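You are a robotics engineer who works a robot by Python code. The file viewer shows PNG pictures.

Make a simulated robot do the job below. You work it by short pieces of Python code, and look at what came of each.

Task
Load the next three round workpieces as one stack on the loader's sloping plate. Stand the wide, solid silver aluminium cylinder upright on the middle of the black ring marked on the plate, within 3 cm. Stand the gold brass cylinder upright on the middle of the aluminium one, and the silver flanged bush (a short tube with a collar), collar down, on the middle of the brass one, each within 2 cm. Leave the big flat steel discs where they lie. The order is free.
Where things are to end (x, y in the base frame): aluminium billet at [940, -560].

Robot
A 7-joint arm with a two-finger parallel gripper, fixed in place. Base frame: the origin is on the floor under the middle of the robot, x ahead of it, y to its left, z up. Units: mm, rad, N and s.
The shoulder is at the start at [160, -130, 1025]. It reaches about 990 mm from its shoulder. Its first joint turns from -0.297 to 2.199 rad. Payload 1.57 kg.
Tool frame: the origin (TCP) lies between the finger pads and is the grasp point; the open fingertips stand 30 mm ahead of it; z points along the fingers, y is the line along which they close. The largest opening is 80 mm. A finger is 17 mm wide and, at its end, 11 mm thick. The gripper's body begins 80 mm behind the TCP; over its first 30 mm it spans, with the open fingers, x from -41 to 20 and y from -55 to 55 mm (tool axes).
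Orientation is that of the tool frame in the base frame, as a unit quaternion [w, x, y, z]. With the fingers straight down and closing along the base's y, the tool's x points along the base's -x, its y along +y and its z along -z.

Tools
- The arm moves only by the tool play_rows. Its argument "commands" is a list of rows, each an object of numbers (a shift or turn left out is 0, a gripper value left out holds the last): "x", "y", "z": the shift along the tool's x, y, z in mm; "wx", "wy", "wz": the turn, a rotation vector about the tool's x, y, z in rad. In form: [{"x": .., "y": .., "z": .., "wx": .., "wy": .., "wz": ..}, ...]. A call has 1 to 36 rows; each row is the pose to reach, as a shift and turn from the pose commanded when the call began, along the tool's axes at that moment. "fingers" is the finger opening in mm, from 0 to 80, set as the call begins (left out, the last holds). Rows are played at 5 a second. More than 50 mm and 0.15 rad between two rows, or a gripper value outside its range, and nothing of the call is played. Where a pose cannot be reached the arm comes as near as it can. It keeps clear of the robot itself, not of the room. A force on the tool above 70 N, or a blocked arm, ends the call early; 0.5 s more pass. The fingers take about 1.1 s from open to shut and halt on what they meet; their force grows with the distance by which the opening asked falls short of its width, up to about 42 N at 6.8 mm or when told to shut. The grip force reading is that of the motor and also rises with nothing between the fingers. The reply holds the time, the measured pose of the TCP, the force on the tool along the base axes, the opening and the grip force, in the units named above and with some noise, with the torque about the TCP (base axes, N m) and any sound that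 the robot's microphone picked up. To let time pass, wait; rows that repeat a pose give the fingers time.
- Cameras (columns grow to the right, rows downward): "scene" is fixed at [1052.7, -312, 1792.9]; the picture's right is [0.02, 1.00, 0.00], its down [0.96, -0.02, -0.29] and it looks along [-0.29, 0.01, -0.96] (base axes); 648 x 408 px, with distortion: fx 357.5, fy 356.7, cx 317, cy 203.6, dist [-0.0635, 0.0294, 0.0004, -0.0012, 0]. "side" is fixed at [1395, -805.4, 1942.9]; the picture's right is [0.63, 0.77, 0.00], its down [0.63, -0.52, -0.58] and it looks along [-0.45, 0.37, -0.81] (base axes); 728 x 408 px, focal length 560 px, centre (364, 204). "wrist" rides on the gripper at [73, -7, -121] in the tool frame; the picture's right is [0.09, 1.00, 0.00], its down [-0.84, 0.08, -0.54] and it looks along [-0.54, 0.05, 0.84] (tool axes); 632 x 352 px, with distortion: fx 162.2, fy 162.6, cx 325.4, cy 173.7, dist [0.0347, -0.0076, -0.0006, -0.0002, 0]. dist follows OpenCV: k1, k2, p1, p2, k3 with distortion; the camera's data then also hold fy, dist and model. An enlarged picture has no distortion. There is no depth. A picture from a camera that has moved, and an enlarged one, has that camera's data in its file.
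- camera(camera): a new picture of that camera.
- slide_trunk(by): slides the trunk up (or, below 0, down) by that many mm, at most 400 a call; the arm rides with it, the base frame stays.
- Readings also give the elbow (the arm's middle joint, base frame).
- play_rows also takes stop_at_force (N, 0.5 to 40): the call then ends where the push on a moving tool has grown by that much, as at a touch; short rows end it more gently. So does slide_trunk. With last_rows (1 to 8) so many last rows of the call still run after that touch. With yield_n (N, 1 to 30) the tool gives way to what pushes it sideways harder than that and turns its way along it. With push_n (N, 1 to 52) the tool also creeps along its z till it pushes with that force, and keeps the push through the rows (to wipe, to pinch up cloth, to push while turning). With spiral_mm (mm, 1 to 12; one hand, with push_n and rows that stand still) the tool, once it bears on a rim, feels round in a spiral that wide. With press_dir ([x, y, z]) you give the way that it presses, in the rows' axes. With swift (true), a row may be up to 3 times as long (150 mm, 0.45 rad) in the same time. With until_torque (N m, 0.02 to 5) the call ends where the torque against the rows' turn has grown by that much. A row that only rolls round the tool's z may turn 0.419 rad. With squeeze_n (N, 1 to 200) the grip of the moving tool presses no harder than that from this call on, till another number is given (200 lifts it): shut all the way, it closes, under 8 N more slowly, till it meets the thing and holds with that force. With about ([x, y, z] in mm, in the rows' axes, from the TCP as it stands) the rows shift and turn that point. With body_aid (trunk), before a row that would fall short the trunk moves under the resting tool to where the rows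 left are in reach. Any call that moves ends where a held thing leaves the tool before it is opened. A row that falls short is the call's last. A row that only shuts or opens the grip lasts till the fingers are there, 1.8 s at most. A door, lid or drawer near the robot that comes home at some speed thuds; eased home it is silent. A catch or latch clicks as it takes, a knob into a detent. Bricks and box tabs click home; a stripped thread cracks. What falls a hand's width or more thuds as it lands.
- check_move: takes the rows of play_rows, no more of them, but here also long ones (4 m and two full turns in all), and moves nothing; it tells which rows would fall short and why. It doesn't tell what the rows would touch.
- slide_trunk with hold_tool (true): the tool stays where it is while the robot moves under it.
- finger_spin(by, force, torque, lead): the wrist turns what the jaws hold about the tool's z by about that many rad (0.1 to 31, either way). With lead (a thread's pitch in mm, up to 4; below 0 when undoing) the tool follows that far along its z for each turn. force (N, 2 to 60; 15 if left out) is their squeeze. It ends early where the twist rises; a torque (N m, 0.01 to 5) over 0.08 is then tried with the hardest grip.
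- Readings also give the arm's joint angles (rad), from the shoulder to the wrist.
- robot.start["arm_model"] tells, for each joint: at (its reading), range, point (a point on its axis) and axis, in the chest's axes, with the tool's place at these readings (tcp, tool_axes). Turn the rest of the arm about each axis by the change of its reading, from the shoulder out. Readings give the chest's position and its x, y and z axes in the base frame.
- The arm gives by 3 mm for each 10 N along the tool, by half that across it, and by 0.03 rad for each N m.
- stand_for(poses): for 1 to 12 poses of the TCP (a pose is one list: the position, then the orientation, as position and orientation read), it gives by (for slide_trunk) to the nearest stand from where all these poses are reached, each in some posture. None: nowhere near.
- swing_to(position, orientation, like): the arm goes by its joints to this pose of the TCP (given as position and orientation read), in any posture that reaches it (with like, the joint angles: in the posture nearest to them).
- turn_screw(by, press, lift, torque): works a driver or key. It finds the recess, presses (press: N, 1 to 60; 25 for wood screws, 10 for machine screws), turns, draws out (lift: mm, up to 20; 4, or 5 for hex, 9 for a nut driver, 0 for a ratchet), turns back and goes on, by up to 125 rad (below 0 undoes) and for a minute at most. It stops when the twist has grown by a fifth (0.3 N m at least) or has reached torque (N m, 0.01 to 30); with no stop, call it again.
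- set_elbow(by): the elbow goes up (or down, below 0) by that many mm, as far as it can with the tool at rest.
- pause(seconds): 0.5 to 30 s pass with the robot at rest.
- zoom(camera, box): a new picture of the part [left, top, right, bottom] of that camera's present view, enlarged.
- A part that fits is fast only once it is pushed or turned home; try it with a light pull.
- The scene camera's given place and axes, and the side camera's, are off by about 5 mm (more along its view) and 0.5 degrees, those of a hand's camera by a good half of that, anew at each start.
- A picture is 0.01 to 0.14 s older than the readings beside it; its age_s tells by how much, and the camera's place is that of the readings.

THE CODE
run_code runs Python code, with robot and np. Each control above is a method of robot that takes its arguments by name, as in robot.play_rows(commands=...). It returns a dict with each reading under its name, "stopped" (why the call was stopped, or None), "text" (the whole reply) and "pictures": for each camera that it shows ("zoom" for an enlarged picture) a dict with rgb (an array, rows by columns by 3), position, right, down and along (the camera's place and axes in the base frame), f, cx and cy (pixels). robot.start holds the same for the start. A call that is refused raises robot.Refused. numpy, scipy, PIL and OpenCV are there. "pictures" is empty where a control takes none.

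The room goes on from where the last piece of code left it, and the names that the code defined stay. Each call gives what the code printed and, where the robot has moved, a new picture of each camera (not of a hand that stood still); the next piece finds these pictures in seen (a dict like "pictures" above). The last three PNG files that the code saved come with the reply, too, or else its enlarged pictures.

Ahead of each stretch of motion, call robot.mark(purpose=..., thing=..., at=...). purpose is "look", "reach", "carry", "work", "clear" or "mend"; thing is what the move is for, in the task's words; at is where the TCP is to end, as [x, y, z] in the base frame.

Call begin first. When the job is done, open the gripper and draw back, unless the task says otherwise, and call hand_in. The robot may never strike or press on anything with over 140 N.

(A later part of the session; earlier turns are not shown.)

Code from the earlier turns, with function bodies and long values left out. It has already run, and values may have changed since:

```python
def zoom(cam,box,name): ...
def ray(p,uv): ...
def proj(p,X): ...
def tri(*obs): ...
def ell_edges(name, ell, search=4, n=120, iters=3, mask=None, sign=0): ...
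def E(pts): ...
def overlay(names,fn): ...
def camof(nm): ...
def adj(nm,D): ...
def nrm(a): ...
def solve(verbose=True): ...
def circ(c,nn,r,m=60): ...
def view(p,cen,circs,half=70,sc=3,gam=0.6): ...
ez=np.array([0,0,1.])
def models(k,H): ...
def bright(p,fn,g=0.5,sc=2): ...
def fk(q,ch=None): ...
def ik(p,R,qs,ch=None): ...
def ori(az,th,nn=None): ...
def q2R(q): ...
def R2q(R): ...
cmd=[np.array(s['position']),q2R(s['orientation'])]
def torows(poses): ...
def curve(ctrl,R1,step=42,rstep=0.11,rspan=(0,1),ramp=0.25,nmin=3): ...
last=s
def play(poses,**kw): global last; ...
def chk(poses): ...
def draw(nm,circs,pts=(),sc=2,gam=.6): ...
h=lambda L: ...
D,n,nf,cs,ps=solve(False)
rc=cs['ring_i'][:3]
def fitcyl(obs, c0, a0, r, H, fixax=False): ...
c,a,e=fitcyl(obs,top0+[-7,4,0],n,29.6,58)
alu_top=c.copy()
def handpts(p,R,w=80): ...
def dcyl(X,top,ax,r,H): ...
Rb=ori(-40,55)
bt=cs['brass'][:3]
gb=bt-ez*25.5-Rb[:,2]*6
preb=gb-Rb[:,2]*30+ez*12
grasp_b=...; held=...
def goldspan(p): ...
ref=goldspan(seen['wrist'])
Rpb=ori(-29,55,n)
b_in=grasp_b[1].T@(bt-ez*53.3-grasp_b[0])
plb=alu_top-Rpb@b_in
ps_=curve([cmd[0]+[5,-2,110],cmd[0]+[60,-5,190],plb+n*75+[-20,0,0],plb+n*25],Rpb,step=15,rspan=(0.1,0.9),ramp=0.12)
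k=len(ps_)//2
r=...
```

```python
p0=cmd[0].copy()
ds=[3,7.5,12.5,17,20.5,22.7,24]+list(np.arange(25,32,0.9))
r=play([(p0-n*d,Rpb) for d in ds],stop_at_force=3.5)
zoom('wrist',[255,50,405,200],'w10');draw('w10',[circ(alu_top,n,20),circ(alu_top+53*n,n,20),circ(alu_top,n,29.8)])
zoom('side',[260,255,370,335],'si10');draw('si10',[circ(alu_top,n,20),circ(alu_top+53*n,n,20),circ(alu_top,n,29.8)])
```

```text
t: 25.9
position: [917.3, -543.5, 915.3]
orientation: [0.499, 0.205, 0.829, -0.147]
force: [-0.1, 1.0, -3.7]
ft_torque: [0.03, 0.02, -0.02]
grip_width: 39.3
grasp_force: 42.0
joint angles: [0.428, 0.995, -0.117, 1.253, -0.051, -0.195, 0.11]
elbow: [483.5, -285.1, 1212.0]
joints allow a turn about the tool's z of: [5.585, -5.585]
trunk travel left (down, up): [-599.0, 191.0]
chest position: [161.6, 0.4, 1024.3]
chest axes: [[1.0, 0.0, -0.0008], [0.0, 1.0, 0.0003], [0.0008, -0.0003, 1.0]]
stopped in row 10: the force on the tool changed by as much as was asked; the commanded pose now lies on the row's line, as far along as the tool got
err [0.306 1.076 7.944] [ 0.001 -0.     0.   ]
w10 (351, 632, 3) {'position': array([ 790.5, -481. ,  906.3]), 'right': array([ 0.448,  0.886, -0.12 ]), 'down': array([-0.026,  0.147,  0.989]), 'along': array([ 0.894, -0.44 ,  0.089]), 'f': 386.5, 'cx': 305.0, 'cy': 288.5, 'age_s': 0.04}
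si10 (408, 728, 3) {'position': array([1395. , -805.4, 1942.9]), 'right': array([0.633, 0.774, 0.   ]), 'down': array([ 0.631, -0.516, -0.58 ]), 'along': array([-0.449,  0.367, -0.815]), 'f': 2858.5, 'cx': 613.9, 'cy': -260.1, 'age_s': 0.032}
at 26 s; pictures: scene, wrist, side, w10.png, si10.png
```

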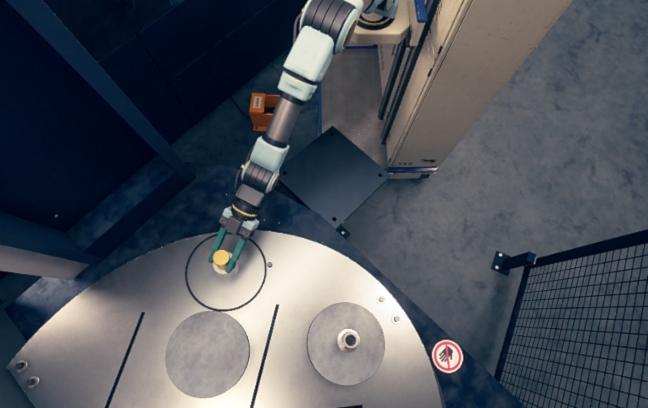

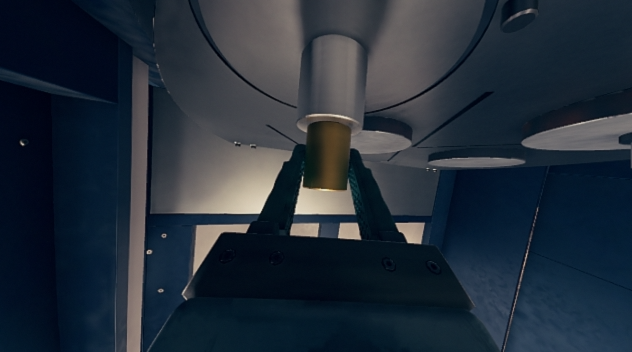

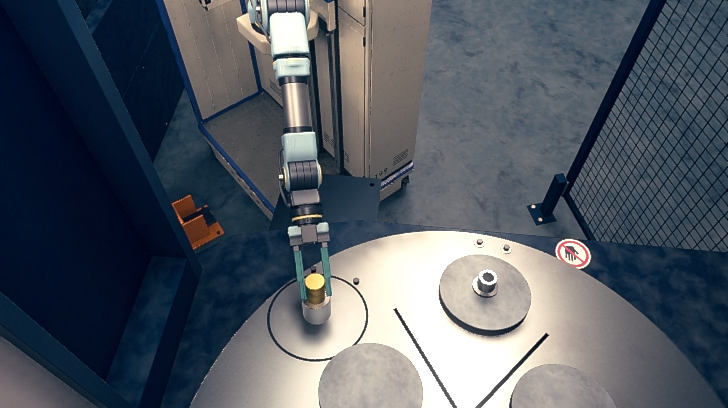

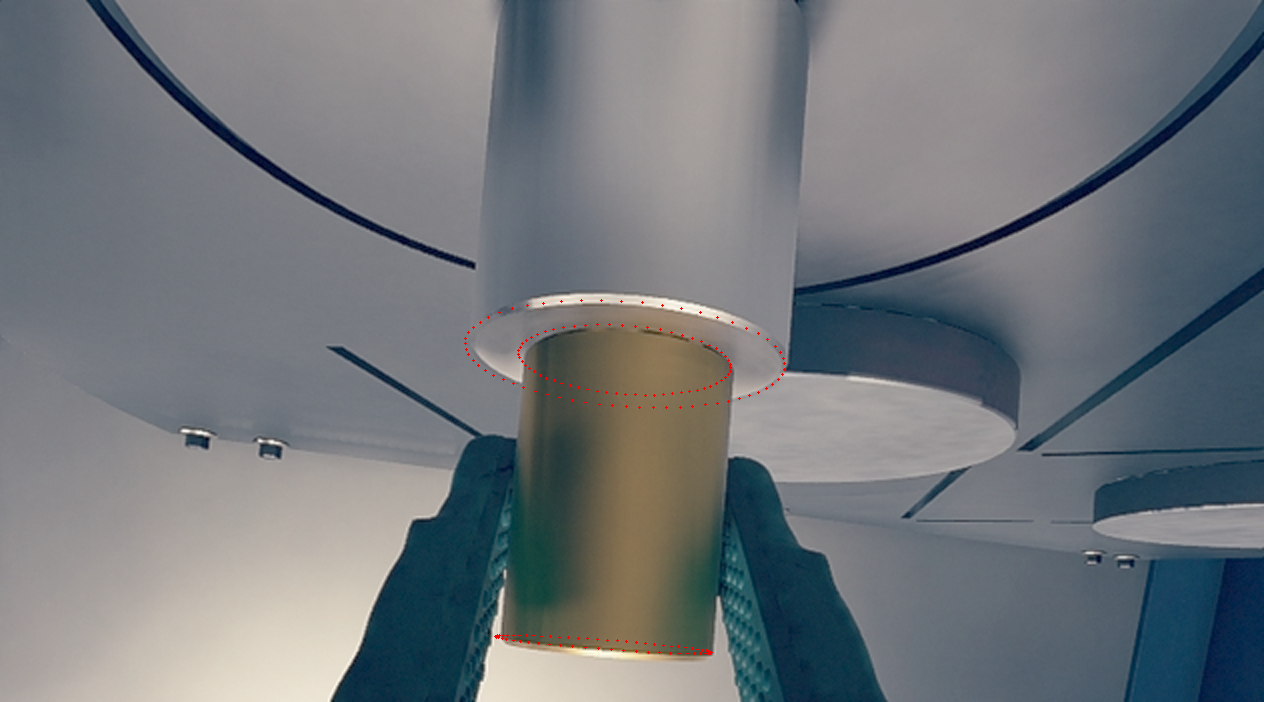

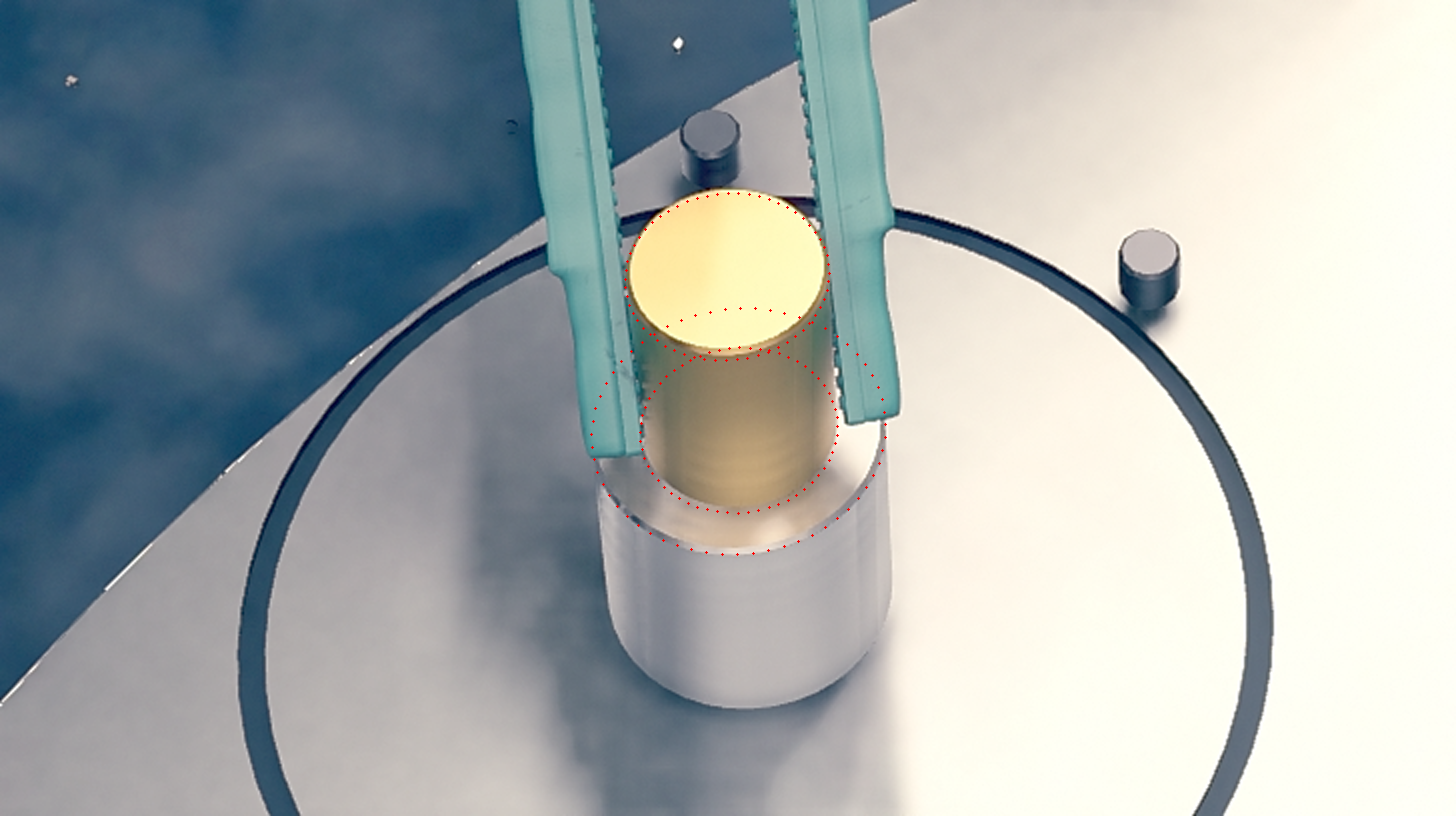

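```python
robot.mark(purpose='clear',thing='brass cylinder',at=(cmd[0]-Rpb[:,2]*70).tolist())
r=play([tuple(cmd)],fingers=68)
brass_top=alu_top+n*54
ut=(cs['bush'][:3]+ps['bushtop'])/2
Ru=ori(-1,57,n);gu=ut-n*12.5-Ru[:,2]*14
preu=gu-Ru[:,2]*32+n*12
zb=Rpb[:,2]
ps_=curve([cmd[0]-zb*75+n*10,cmd[0]-zb*120+n*40,[960,-330,990],preu-Ru[:,2]*60+n*20,preu],Ru,step=36,rspan=(0.15,0.9),ramp=0.3)
for p,R in ps_:
    X=handpts(p,R,68);print(p,round(dcyl(X,alu_top,n,30,58)),round(dcyl(X,brass_top,n,20,54)),round(dcyl(X,ut,n,20,39)),round(((X-rc)@n).min()))
chk(ps_+[(gu,Ru),(gu+n*15,Ru),(gu+n*40-[10,0,0],Ru)])
zoom('side',[260,255,370,335],'si11');draw('si11',[circ(alu_top,n,20),circ(brass_top,n,20),circ(alu_top,n,29.8)])
```

```text
t: 26.6
position: [916.9, -543.7, 915.3]
orientation: [0.499, 0.205, 0.829, -0.147]
force: [-0.3, 0.0, 0.4]
mean force: [-0.07, 0.2, -0.96]
ft_torque: [-0.01, -0.01, -0.02]
grip_width: 68.4
grasp_force: 0.0
joint angles: [0.428, 0.995, -0.115, 1.253, -0.051, -0.195, 0.11]
elbow: [483.5, -285.1, 1212.0]
joints allow a turn about the tool's z of: [5.585, -5.585]
trunk travel left (down, up): [-599.0, 191.0]
chest position: [161.5, 0.5, 1024.3]
chest axes: [[1.0, 0.0, -0.0007], [0.0, 1.0, 0.0002], [0.0007, -0.0002, 1.0]]
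err [-0.4 -0.2  0. ] [ 0.001 -0.     0.   ]
[ 910.924 -539.691  920.237] 18 13 299 77
[ 898.297 -531.44   930.878] 30 13 299 89
[ 883.047 -516.904  946.752] 49 14 298 108
[ 874.3   -491.923  964.102] 71 27 288 128
[ 879.433 -459.816  975.092] 85 41 265 142
[ 892.905 -427.979  979.046] 95 55 236 148
[ 909.957 -397.597  978.644] 108 78 206 149
[ 928.818 -368.482  975.279] 126 106 176 147
[ 948.774 -340.481  969.555] 149 137 147 142
[ 969.528 -313.603  961.684] 176 169 120 135
[ 991.007 -288.068  951.607] 203 196 95 125
[1013.15  -264.678  939.106] 223 213 72 112
[1034.677 -246.069  924.747] 236 231 50 98
[1053.556 -235.019  910.323] 245 242 33 82
[1067.294 -231.572  898.932] 249 247 22 70
[1073.875 -231.66   893.328] 248 247 19 64
19 every row is in reach
si11 (408, 728, 3) {'position': array([1395. , -805.4, 1942.9]), 'right': array([0.633, 0.774, 0.   ]), 'down': array([ 0.631, -0.516, -0.58 ]), 'along': array([-0.449,  0.367, -0.815]), 'f': 2858.5, 'cx': 613.9, 'cy': -260.1, 'age_s': 0.046}
at 27 s; pictures: scene, wrist, side, si11.png
```

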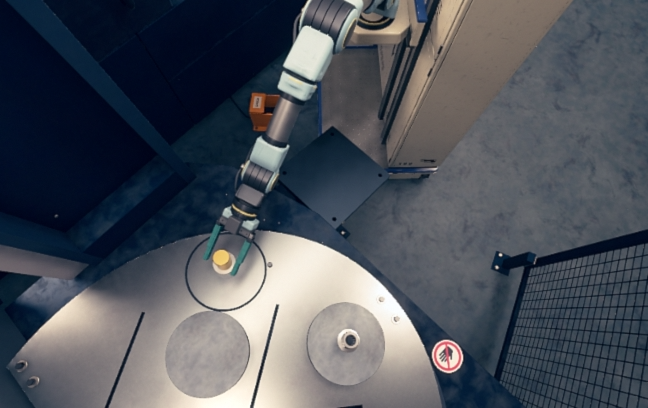

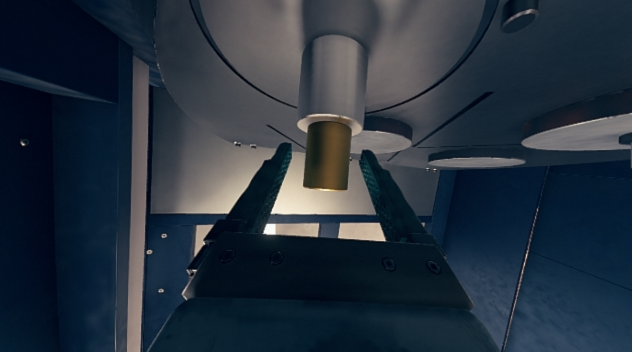

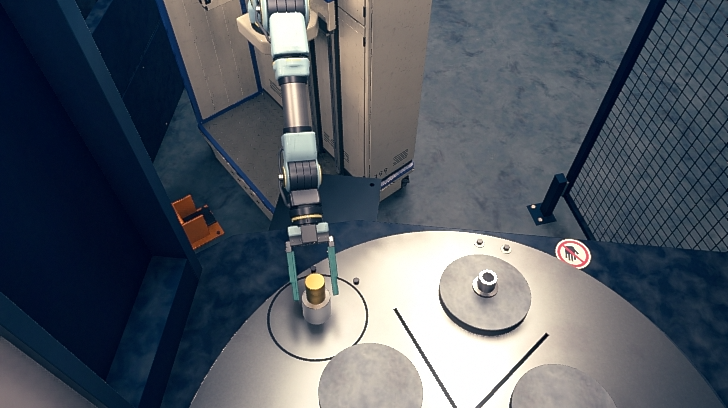

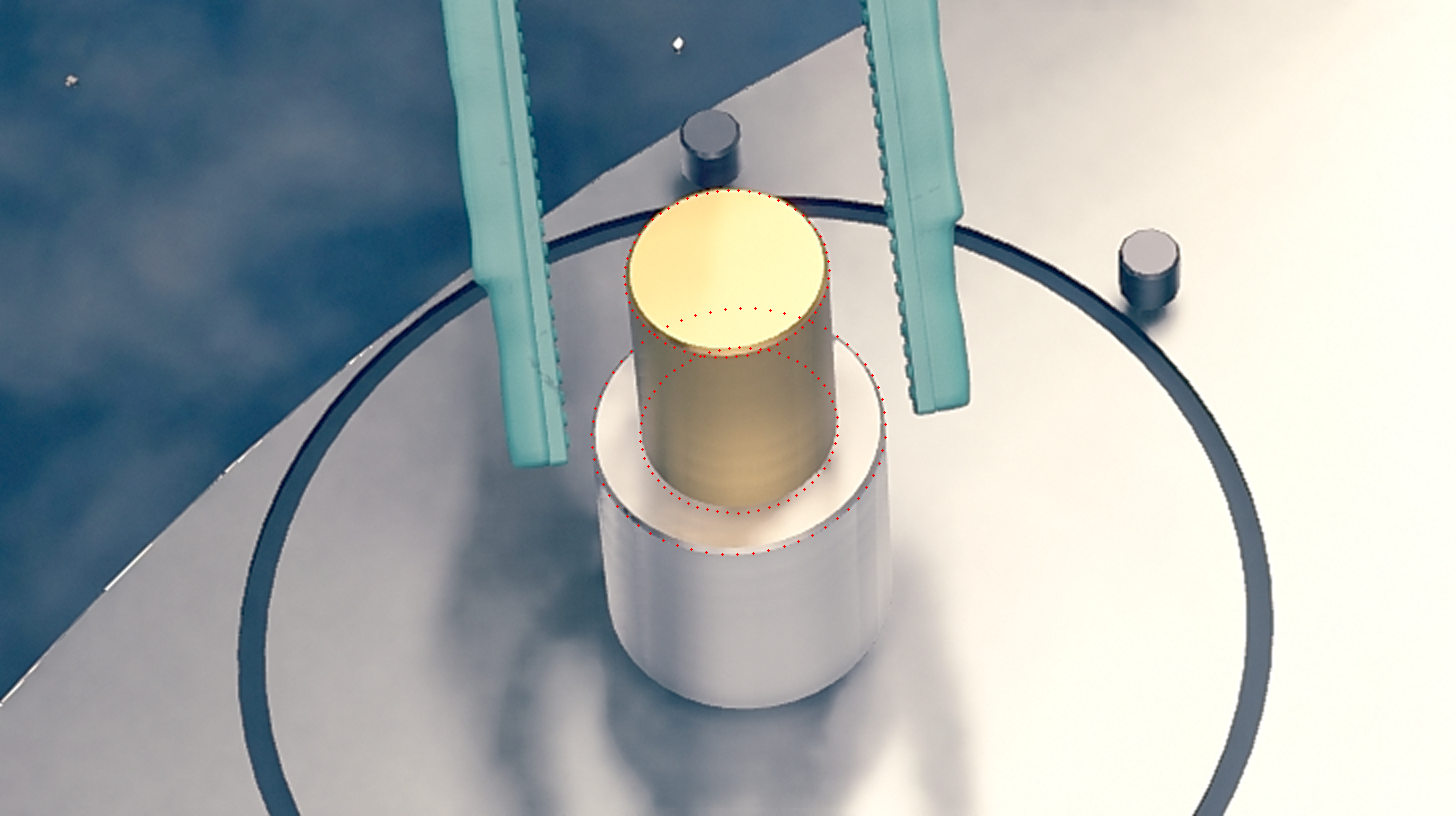

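```python
robot.mark(purpose='reach',thing='flanged bush',at=gu.tolist())
r=play(ps_)
zoom('wrist',[265,80,395,200],'w12');draw('w12',[circ(ut,n,19.3),circ(ut-32*n,n,27.3),circ(ut-39*n,n,27.3),circ(cs['disc'][:3],n,99)])
zoom('scene',[185,225,275,295],'sc12');draw('sc12',[circ(alu_top,n,20),circ(brass_top,n,20),circ(alu_top,n,29.8)])
```

```text
t: 31.0
position: [1072.8, -233.8, 894.9]
orientation: [0.518, -0.014, 0.854, -0.049]
force: [-0.1, 0.4, 0.1]
ft_torque: [0.0, 0.02, -0.03]
grip_width: 68.4
grasp_force: 0.0
joint angles: [0.154, 1.182, 0.079, 0.904, -0.202, -0.038, 0.005]
elbow: [542.7, -187.6, 1142.9]
joints allow a turn about the tool's z of: [5.934, -4.712]
trunk travel left (down, up): [-599.0, 191.0]
chest position: [161.6, 0.7, 1024.3]
chest axes: [[1.0, 0.0, -0.0008], [0.0, 1.0, 0.0], [0.0008, 0.0, 1.0]]
err [-1.075 -2.14   1.572] [ 0.     0.003 -0.005]
w12 (351, 632, 3) {'position': array([ 930.4, -237.3,  887.8]), 'right': array([-0.015,  0.984, -0.179]), 'down': array([-0.091,  0.176,  0.98 ]), 'along': array([0.996, 0.031, 0.086]), 'f': 480.1, 'cx': 302.4, 'cy': 273.4, 'age_s': 0.025}
sc12 (411, 648, 3) {'position': array([1052.7, -312. , 1792.9]), 'right': array([0.022, 1.   , 0.   ]), 'down': array([ 0.957, -0.021, -0.29 ]), 'along': array([-0.29 ,  0.006, -0.957]), 'f': 2063.7, 'cx': 830.0, 'cy': -123.8, 'age_s': 0.032}
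at 31 s; pictures: scene, wrist, side, w12.png, sc12.png
```

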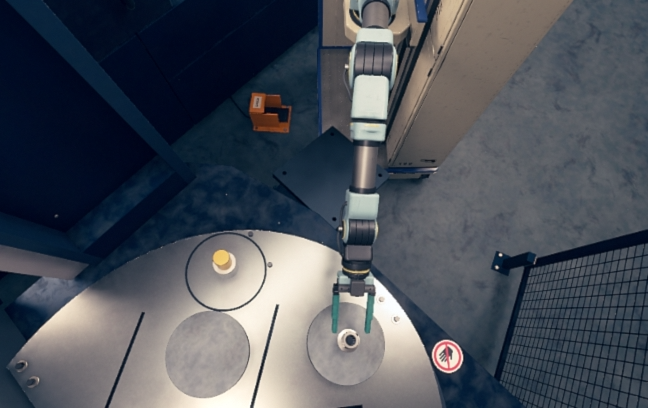

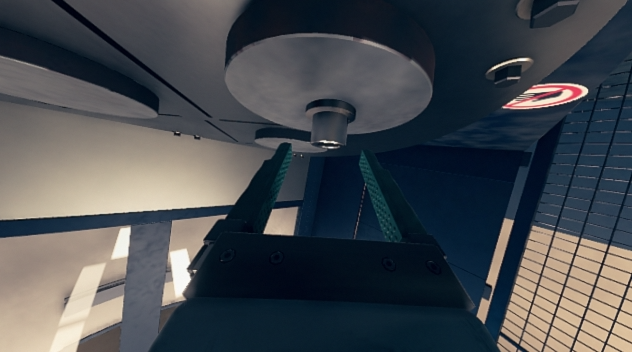

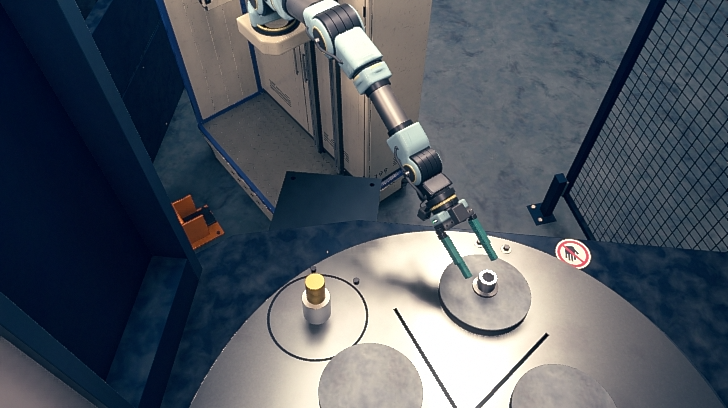

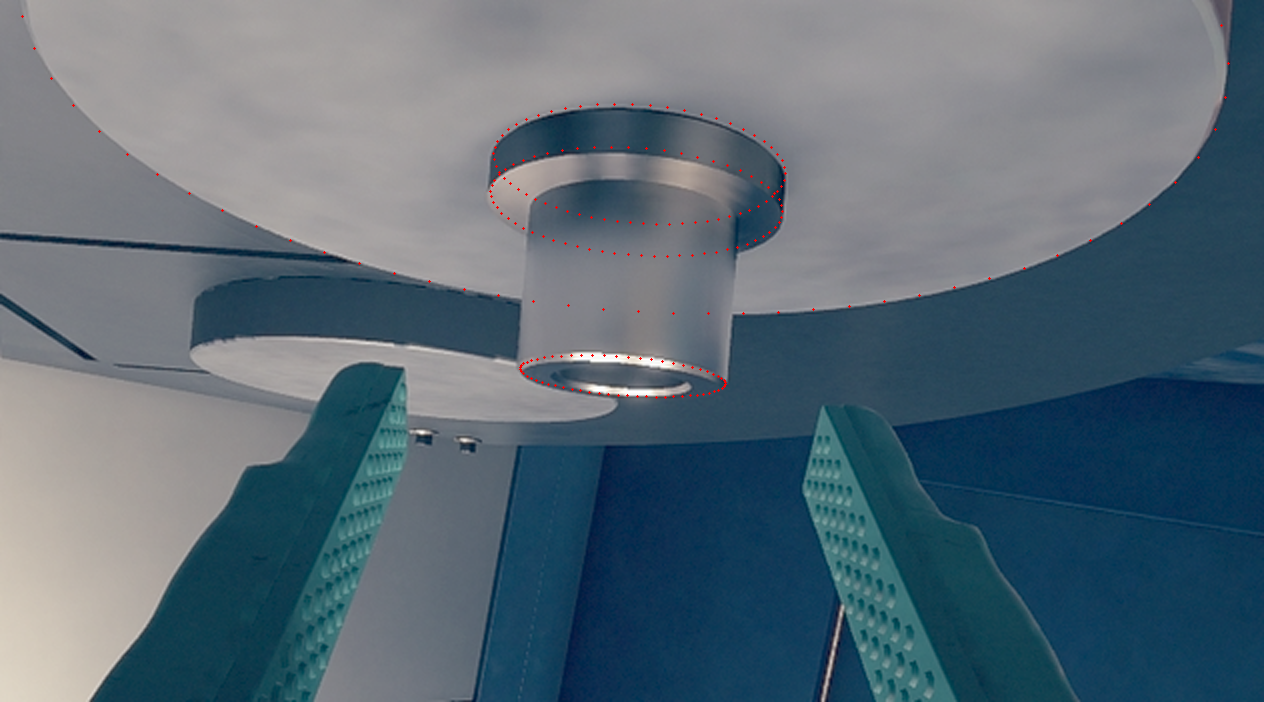

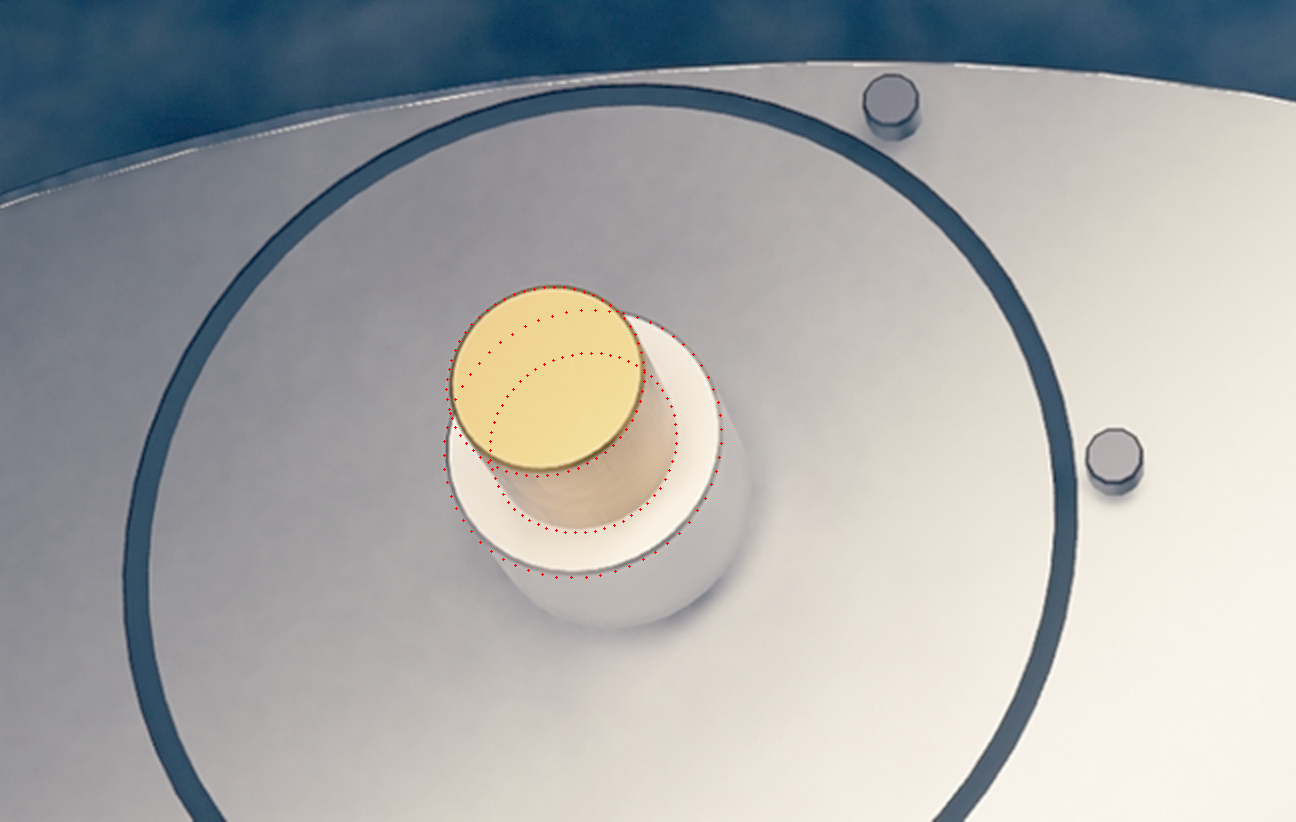

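```python
robot.mark(purpose='reach',thing='flanged bush',at=gu.tolist())
r=play(curve([gu+[0.7,0.5,-1.0]],Ru,step=13),fingers=60)
if not r['stopped'] and np.linalg.norm(r['force'])<3 and np.linalg.norm(np.array(r['position'])-gu)<3.5:
    r=play([tuple(cmd)],fingers=0)
    grasp_u=(np.array(r['position']),q2R(r['orientation']))
zoom('wrist',[265,80,395,200],'w13');draw('w13',[circ(ut,n,19.3),circ(ut-32*n,n,27.3),circ(ut-39*n,n,27.3),circ(cs['disc'][:3],n,99)])
zoom('side',[435,245,545,315],'si13');draw('si13',[circ(ut,n,19.3),circ(ut-39*n,n,27.3)])
```

```text
t: 32.3
position: [1103.5, -235.9, 865.9]
orientation: [0.519, -0.016, 0.854, -0.048]
force: [0.3, -0.1, 0.2]
ft_torque: [-0.02, -0.01, -0.01]
grip_width: 60.5
grasp_force: 0.1
joint angles: [0.175, 1.377, 0.19, 0.576, -0.253, 0.105, -0.056]
elbow: [560.3, -191.2, 1065.3]
joints allow a turn about the tool's z of: [4.189, -3.665]
trunk travel left (down, up): [-599.0, 191.0]
chest position: [161.6, 0.7, 1024.3]
chest axes: [[1.0, 0.0, -0.0008], [0.0, 1.0, 0.0], [0.0008, 0.0, 1.0]]
err [-0.652 -1.459  0.043] [-0.     0.002 -0.   ]
t: 33.8
position: [1103.1, -236.0, 865.9]
orientation: [0.519, -0.015, 0.853, -0.048]
force: [1.2, 0.2, 0.3]
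mean force: [-0.26, 0.35, 0.48]
ft_torque: [0.04, 0.04, 0.0]
grip_width: 39.7
grasp_force: 42.3
joint angles: [0.171, 1.372, 0.175, 0.588, -0.248, 0.093, -0.044]
elbow: [558.0, -194.1, 1066.6]
joints allow a turn about the tool's z of: [4.189, -3.665]
trunk travel left (down, up): [-599.0, 191.0]
chest position: [161.6, 0.7, 1024.3]
chest axes: [[1.0, 0.0, -0.0008], [0.0, 1.0, 0.0], [0.0008, 0.0, 1.0]]
err [-1.052 -1.559  0.043] [ 0.001  0.    -0.002]
w13 (351, 632, 3) {'position': array([ 960.7, -240.3,  857.3]), 'right': array([-0.02 ,  0.984, -0.177]), 'down': array([-0.094,  0.175,  0.98 ]), 'along': array([0.995, 0.036, 0.089]), 'f': 480.1, 'cx': 302.4, 'cy': 273.4, 'age_s': 0.014}
si13 (408, 728, 3) {'position': array([1395. , -805.4, 1942.9]), 'right': array([0.633, 0.774, 0.   ]), 'down': array([ 0.631, -0.516, -0.58 ]), 'along': array([-0.449,  0.367, -0.815]), 'f': 3266.8, 'cx': -370.4, 'cy': -239.0, 'age_s': 0.039}
at 34 s; pictures: scene, wrist, side, w13.png, si13.png
```

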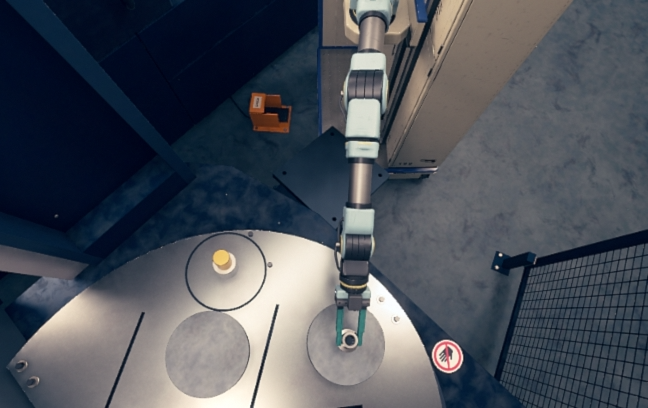

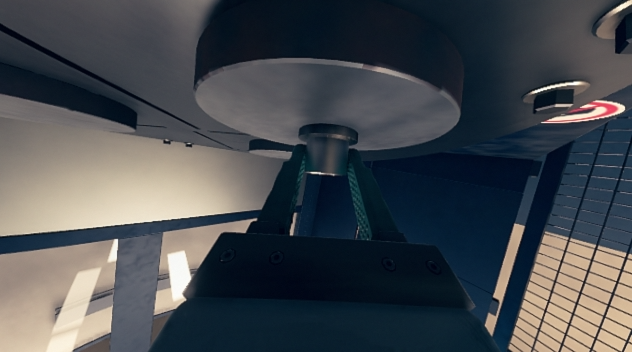

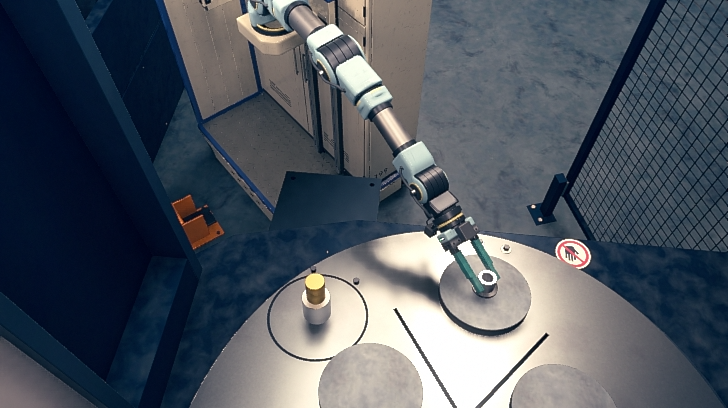

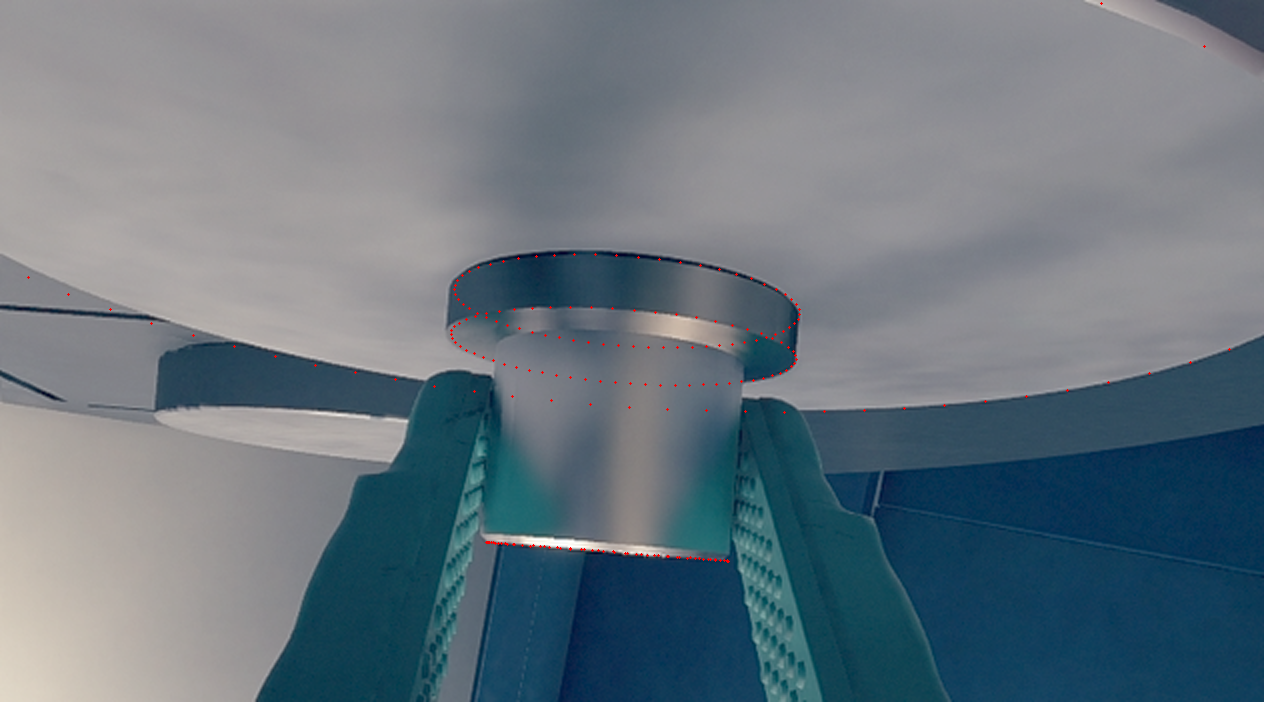

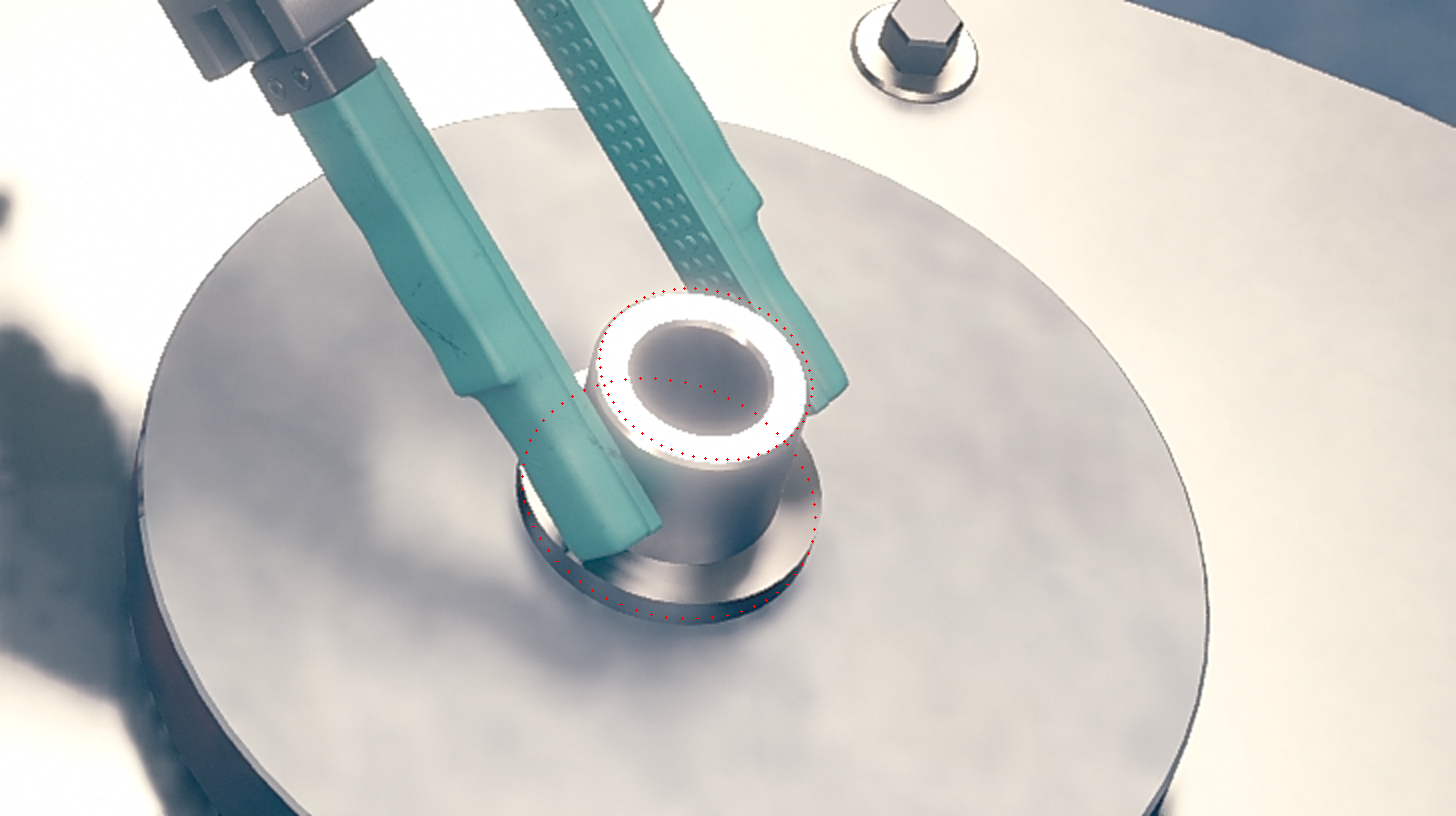

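```python
Rpu=ori(-29,57,n)
u_in=grasp_u[1].T@(ut-n*39.3-grasp_u[0]);print(u_in);u_in[1]=0.3
plu=brass_top-Rpu@u_in;print(plu)
ps_=curve([cmd[0]+n*70+[-10,0,0],[1040,-320,1010],plu+n*62+[15,35,0],plu+n*22],Rpu,step=15,rspan=(0.08,0.95),ramp=0.2)
for p,R in ps_[::2]:
    b=circ(p+R@u_in,n,28);X=handpts(p,R,40)
    print(p,round(((b-rc)@n).min()),round(dcyl(b,brass_top,n,20,54)),round(dcyl(X,brass_top,n,20,54)))
if len(ps_)<=36 and chk(ps_):
    robot.mark(purpose='carry',thing='flanged bush',at=plu.tolist())
    r=play(ps_)
    t_,a_=held(grasp_u,ut,n)
    zoom('wrist',[265,80,395,200],'w14');draw('w14',[circ(t_,a_,19.8),circ(t_-32*a_,a_,27.6),circ(t_-39*a_,a_,27.6),circ(brass_top,n,20)])
    zoom('side',[260,235,370,325],'si14');draw('si14',[circ(t_,a_,19.8),circ(t_-39*a_,a_,27.6),circ(brass_top,n,20),circ(alu_top,n,29.8)])
    zoom('scene',[175,220,265,290],'sc14');draw('sc14',[circ(t_,a_,19.8),circ(t_-39*a_,a_,27.6),circ(brass_top,n,20),circ(alu_top,n,29.8)])
    d=t_-39.3*a_-brass_top;print(d@n,d-n*(d@n))
```

```text
[21.368  0.968 28.418]
[ 905.273 -535.714  965.208]
[1103.377 -234.203  868.957] 28 323 248
[1099.117 -235.036  883.458] 43 318 246
[1090.532 -242.137  905.014] 65 307 239
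[1078.475 -256.664  926.712] 86 287 228
[1064.967 -275.268  944.832] 103 263 213
[1050.684 -296.041  959.739] 117 237 196
[1035.885 -318.122  972.049] 129 210 180
[1020.722 -341.051  982.18 ] 138 183 165
[1005.298 -364.564  990.402] 145 155 152
[ 989.692 -388.503  996.87 ] 151 128 128
[ 973.98  -412.769 1001.637] 155 102 102
[ 958.247 -437.301 1004.649] 157 77 79
[ 942.616 -462.057 1005.696] 157 55 61
[ 927.335 -486.97  1004.269] 154 42 51
[ 913.983 -510.098  999.623] 149 36 46
[ 905.661 -526.686  992.38 ] 141 28 38
[ 903.124 -533.511  986.992] 135 23 32
33 every row is in reach
t: 41.3
position: [901.3, -533.3, 986.7]
orientation: [0.514, 0.2, 0.821, -0.149]
force: [0.2, -0.2, -2.5]
ft_torque: [0.0, 0.04, 0.01]
grip_width: 39.7
grasp_force: 41.5
joint angles: [0.422, 0.848, -0.115, 1.351, -0.093, -0.183, 0.134]
elbow: [456.7, -267.9, 1261.0]
joints allow a turn about the tool's z of: [5.585, -5.76]
trunk travel left (down, up): [-599.0, 191.0]
chest position: [161.6, 0.4, 1024.3]
chest axes: [[1.0, 0.0, -0.0008], [0.0, 1.0, 0.0003], [0.0008, -0.0003, 1.0]]
err [-1.824  0.211 -0.292] [ 0.001 -0.     0.006]
w14 (351, 632, 3) {'position': array([ 773.9, -472. ,  974.1]), 'right': array([ 0.444,  0.888, -0.122]), 'down': array([-0.057,  0.163,  0.985]), 'along': array([ 0.894, -0.431,  0.123]), 'f': 480.1, 'cx': 302.4, 'cy': 273.4, 'age_s': 0.036}
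si14 (408, 728, 3) {'position': array([1395. , -805.4, 1942.9]), 'right': array([0.633, 0.774, 0.   ]), 'down': array([ 0.631, -0.516, -0.58 ]), 'along': array([-0.449,  0.367, -0.815]), 'f': 2540.9, 'cx': 586.1, 'cy': -140.5, 'age_s': 0.028}
sc14 (411, 648, 3) {'position': array([1052.7, -312. , 1792.9]), 'right': array([0.022, 1.   , 0.   ]), 'down': array([ 0.957, -0.021, -0.29 ]), 'along': array([-0.29 ,  0.006, -0.957]), 'f': 2063.7, 'cx': 888.3, 'cy': -95.1, 'age_s': 0.043}
21.908332949071433 [-1.454  0.934 -0.238]
at 41 s; pictures: scene, wrist, side, w14.png, si14.png, sc14.png
```

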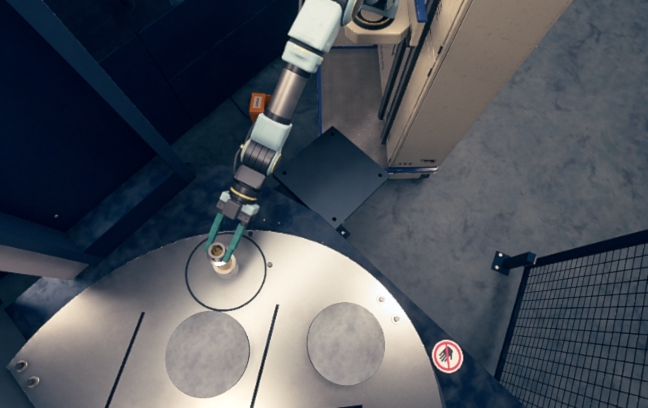

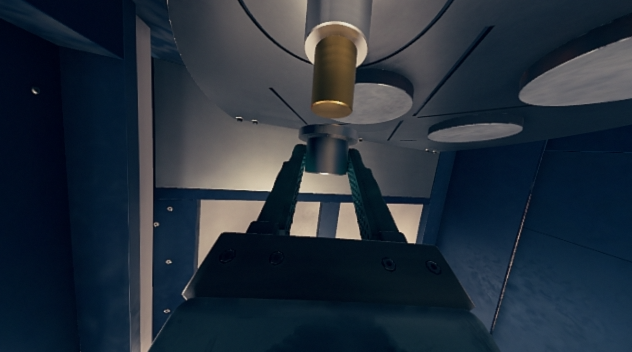

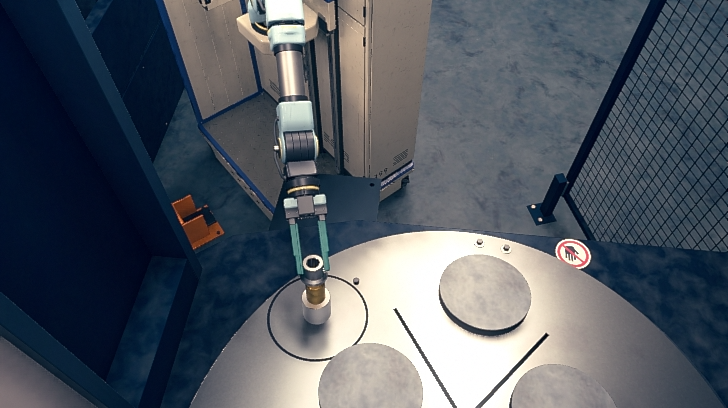

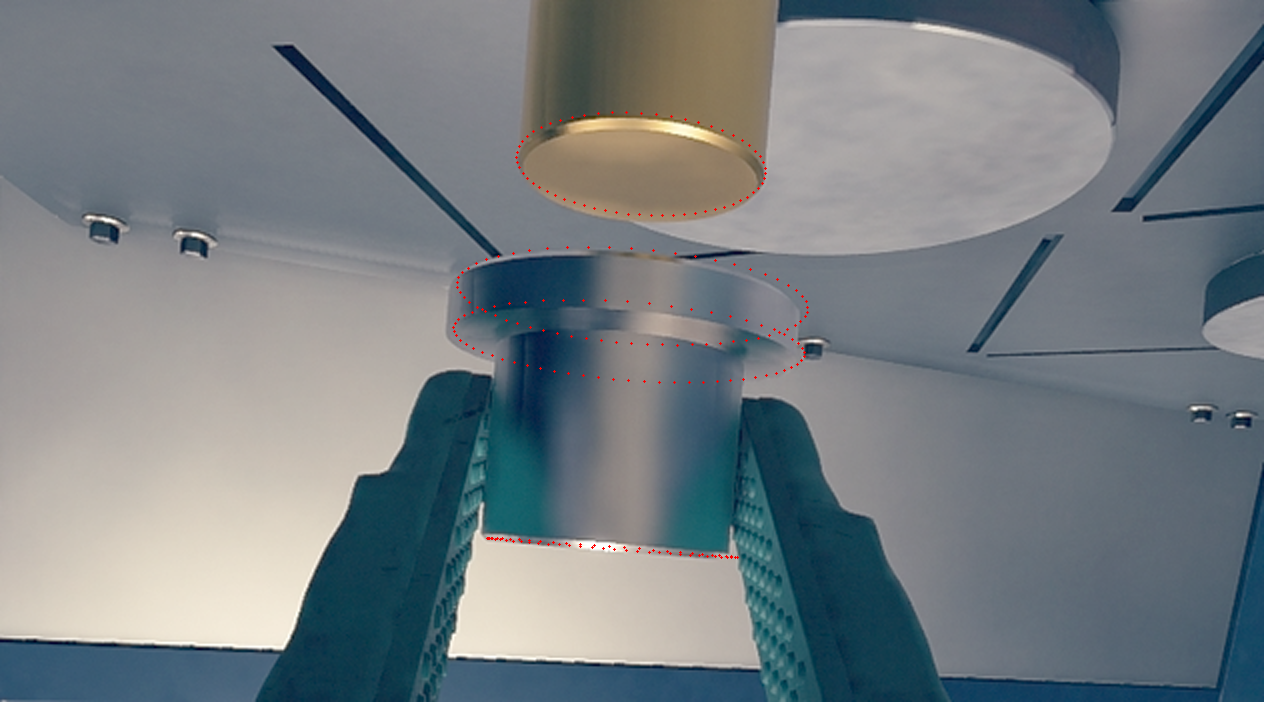

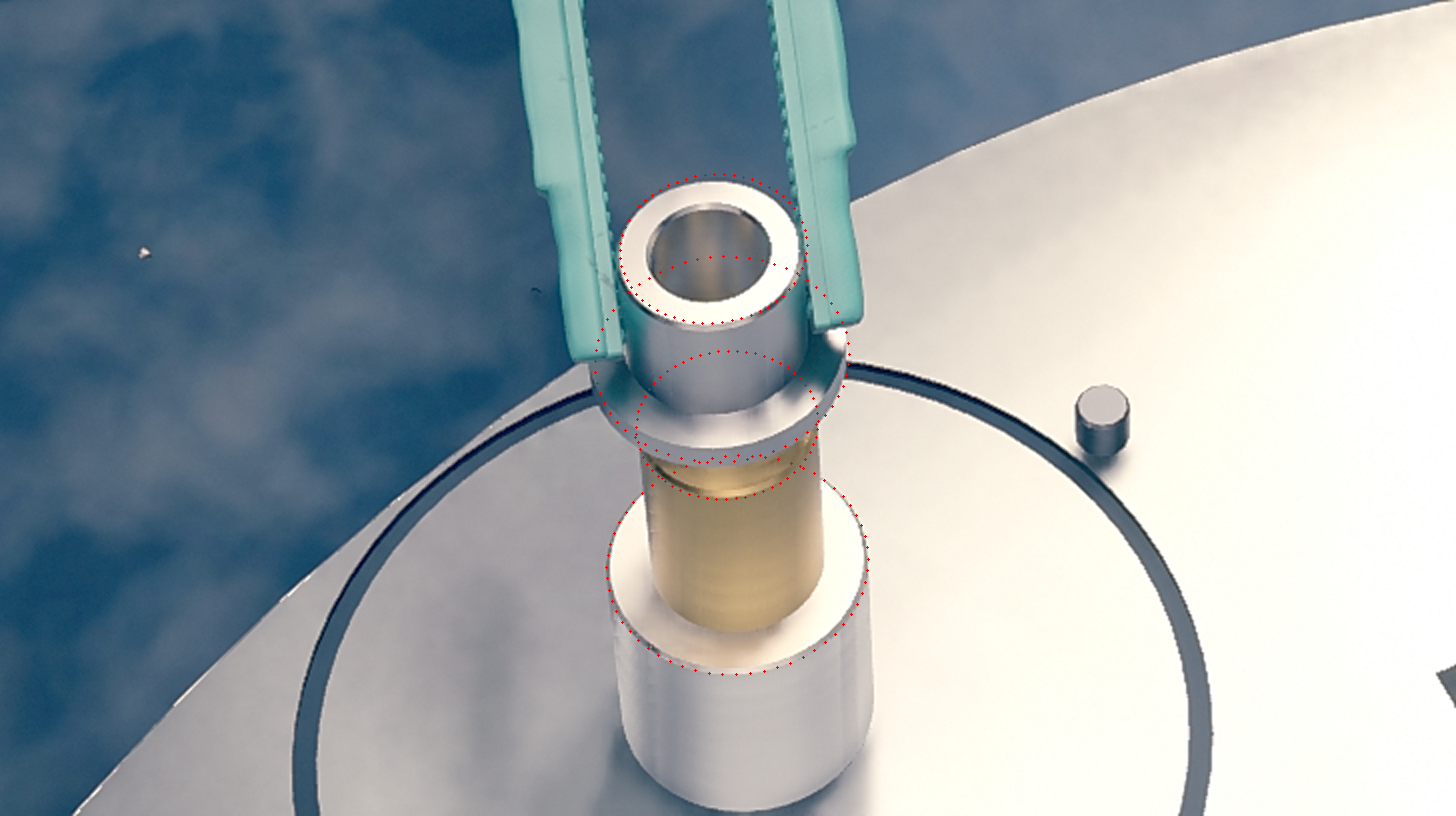

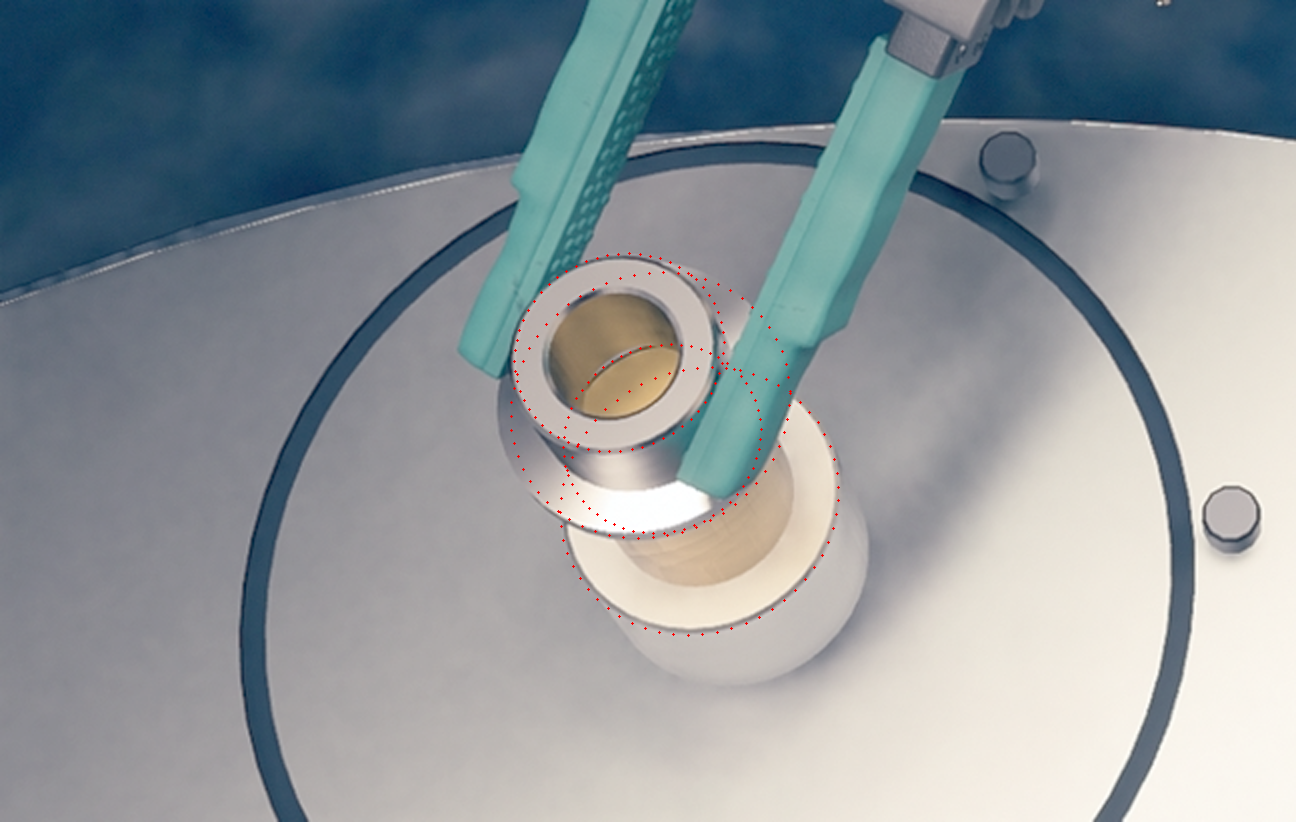

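```python
p0=cmd[0].copy();lat=np.array([1.0,0.2,0.1])
ds=[3,7.5,12,15.5,18,19.5,20.5]+list(np.arange(21.3,28,0.8))
r=play([(p0-n*d+lat*min(1,d/12),Rpu) for d in ds],stop_at_force=3.0)
t_,a_=held(grasp_u,ut,n);d=t_-39.3*a_-brass_top;print(d@n,d-n*(d@n))
M=[circ(brass_top+39.3*n,n,19.8),circ(brass_top,n,27.6),circ(brass_top,n,20),circ(alu_top,n,29.8)]
zoom('wrist',[265,80,395,200],'w15');draw('w15',M)
zoom('side',[260,235,370,325],'si15');draw('si15',M)
```

```text
t: 43.7
position: [904.9, -534.5, 967.4]
orientation: [0.513, 0.2, 0.821, -0.149]
force: [0.9, -0.2, -2.1]
ft_torque: [0.0, 0.03, 0.0]
grip_width: 39.7
grasp_force: 41.9
joint angles: [0.421, 0.887, -0.12, 1.339, -0.084, -0.208, 0.134]
elbow: [464.6, -274.2, 1246.2]
joints allow a turn about the tool's z of: [5.585, -5.585]
trunk travel left (down, up): [-599.0, 191.0]
chest position: [161.6, 0.4, 1024.3]
chest axes: [[1.0, 0.0, -0.0007], [0.0, 1.0, 0.0003], [0.0007, -0.0003, 1.0]]
stopped in row 9: the force on the tool changed by as much as was asked; the commanded pose now lies on the row's line, as far along as the tool got
err [-1.93   1.585  7.736] [0.002 0.002 0.006]
2.305834020208944 [ 0.176  1.705 -0.155]
w15 (351, 632, 3) {'position': array([ 778.2, -473.6,  953.4]), 'right': array([ 0.445,  0.887, -0.122]), 'down': array([-0.057,  0.164,  0.985]), 'along': array([ 0.894, -0.431,  0.123]), 'f': 480.1, 'cx': 302.4, 'cy': 273.4, 'age_s': 0.017}
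si15 (408, 728, 3) {'position': array([1395. , -805.4, 1942.9]), 'right': array([0.633, 0.774, 0.   ]), 'down': array([ 0.631, -0.516, -0.58 ]), 'along': array([-0.449,  0.367, -0.815]), 'f': 2540.9, 'cx': 586.1, 'cy': -140.5, 'age_s': 0.042}
at 44 s; pictures: scene, wrist, side, w15.png, si15.png
```

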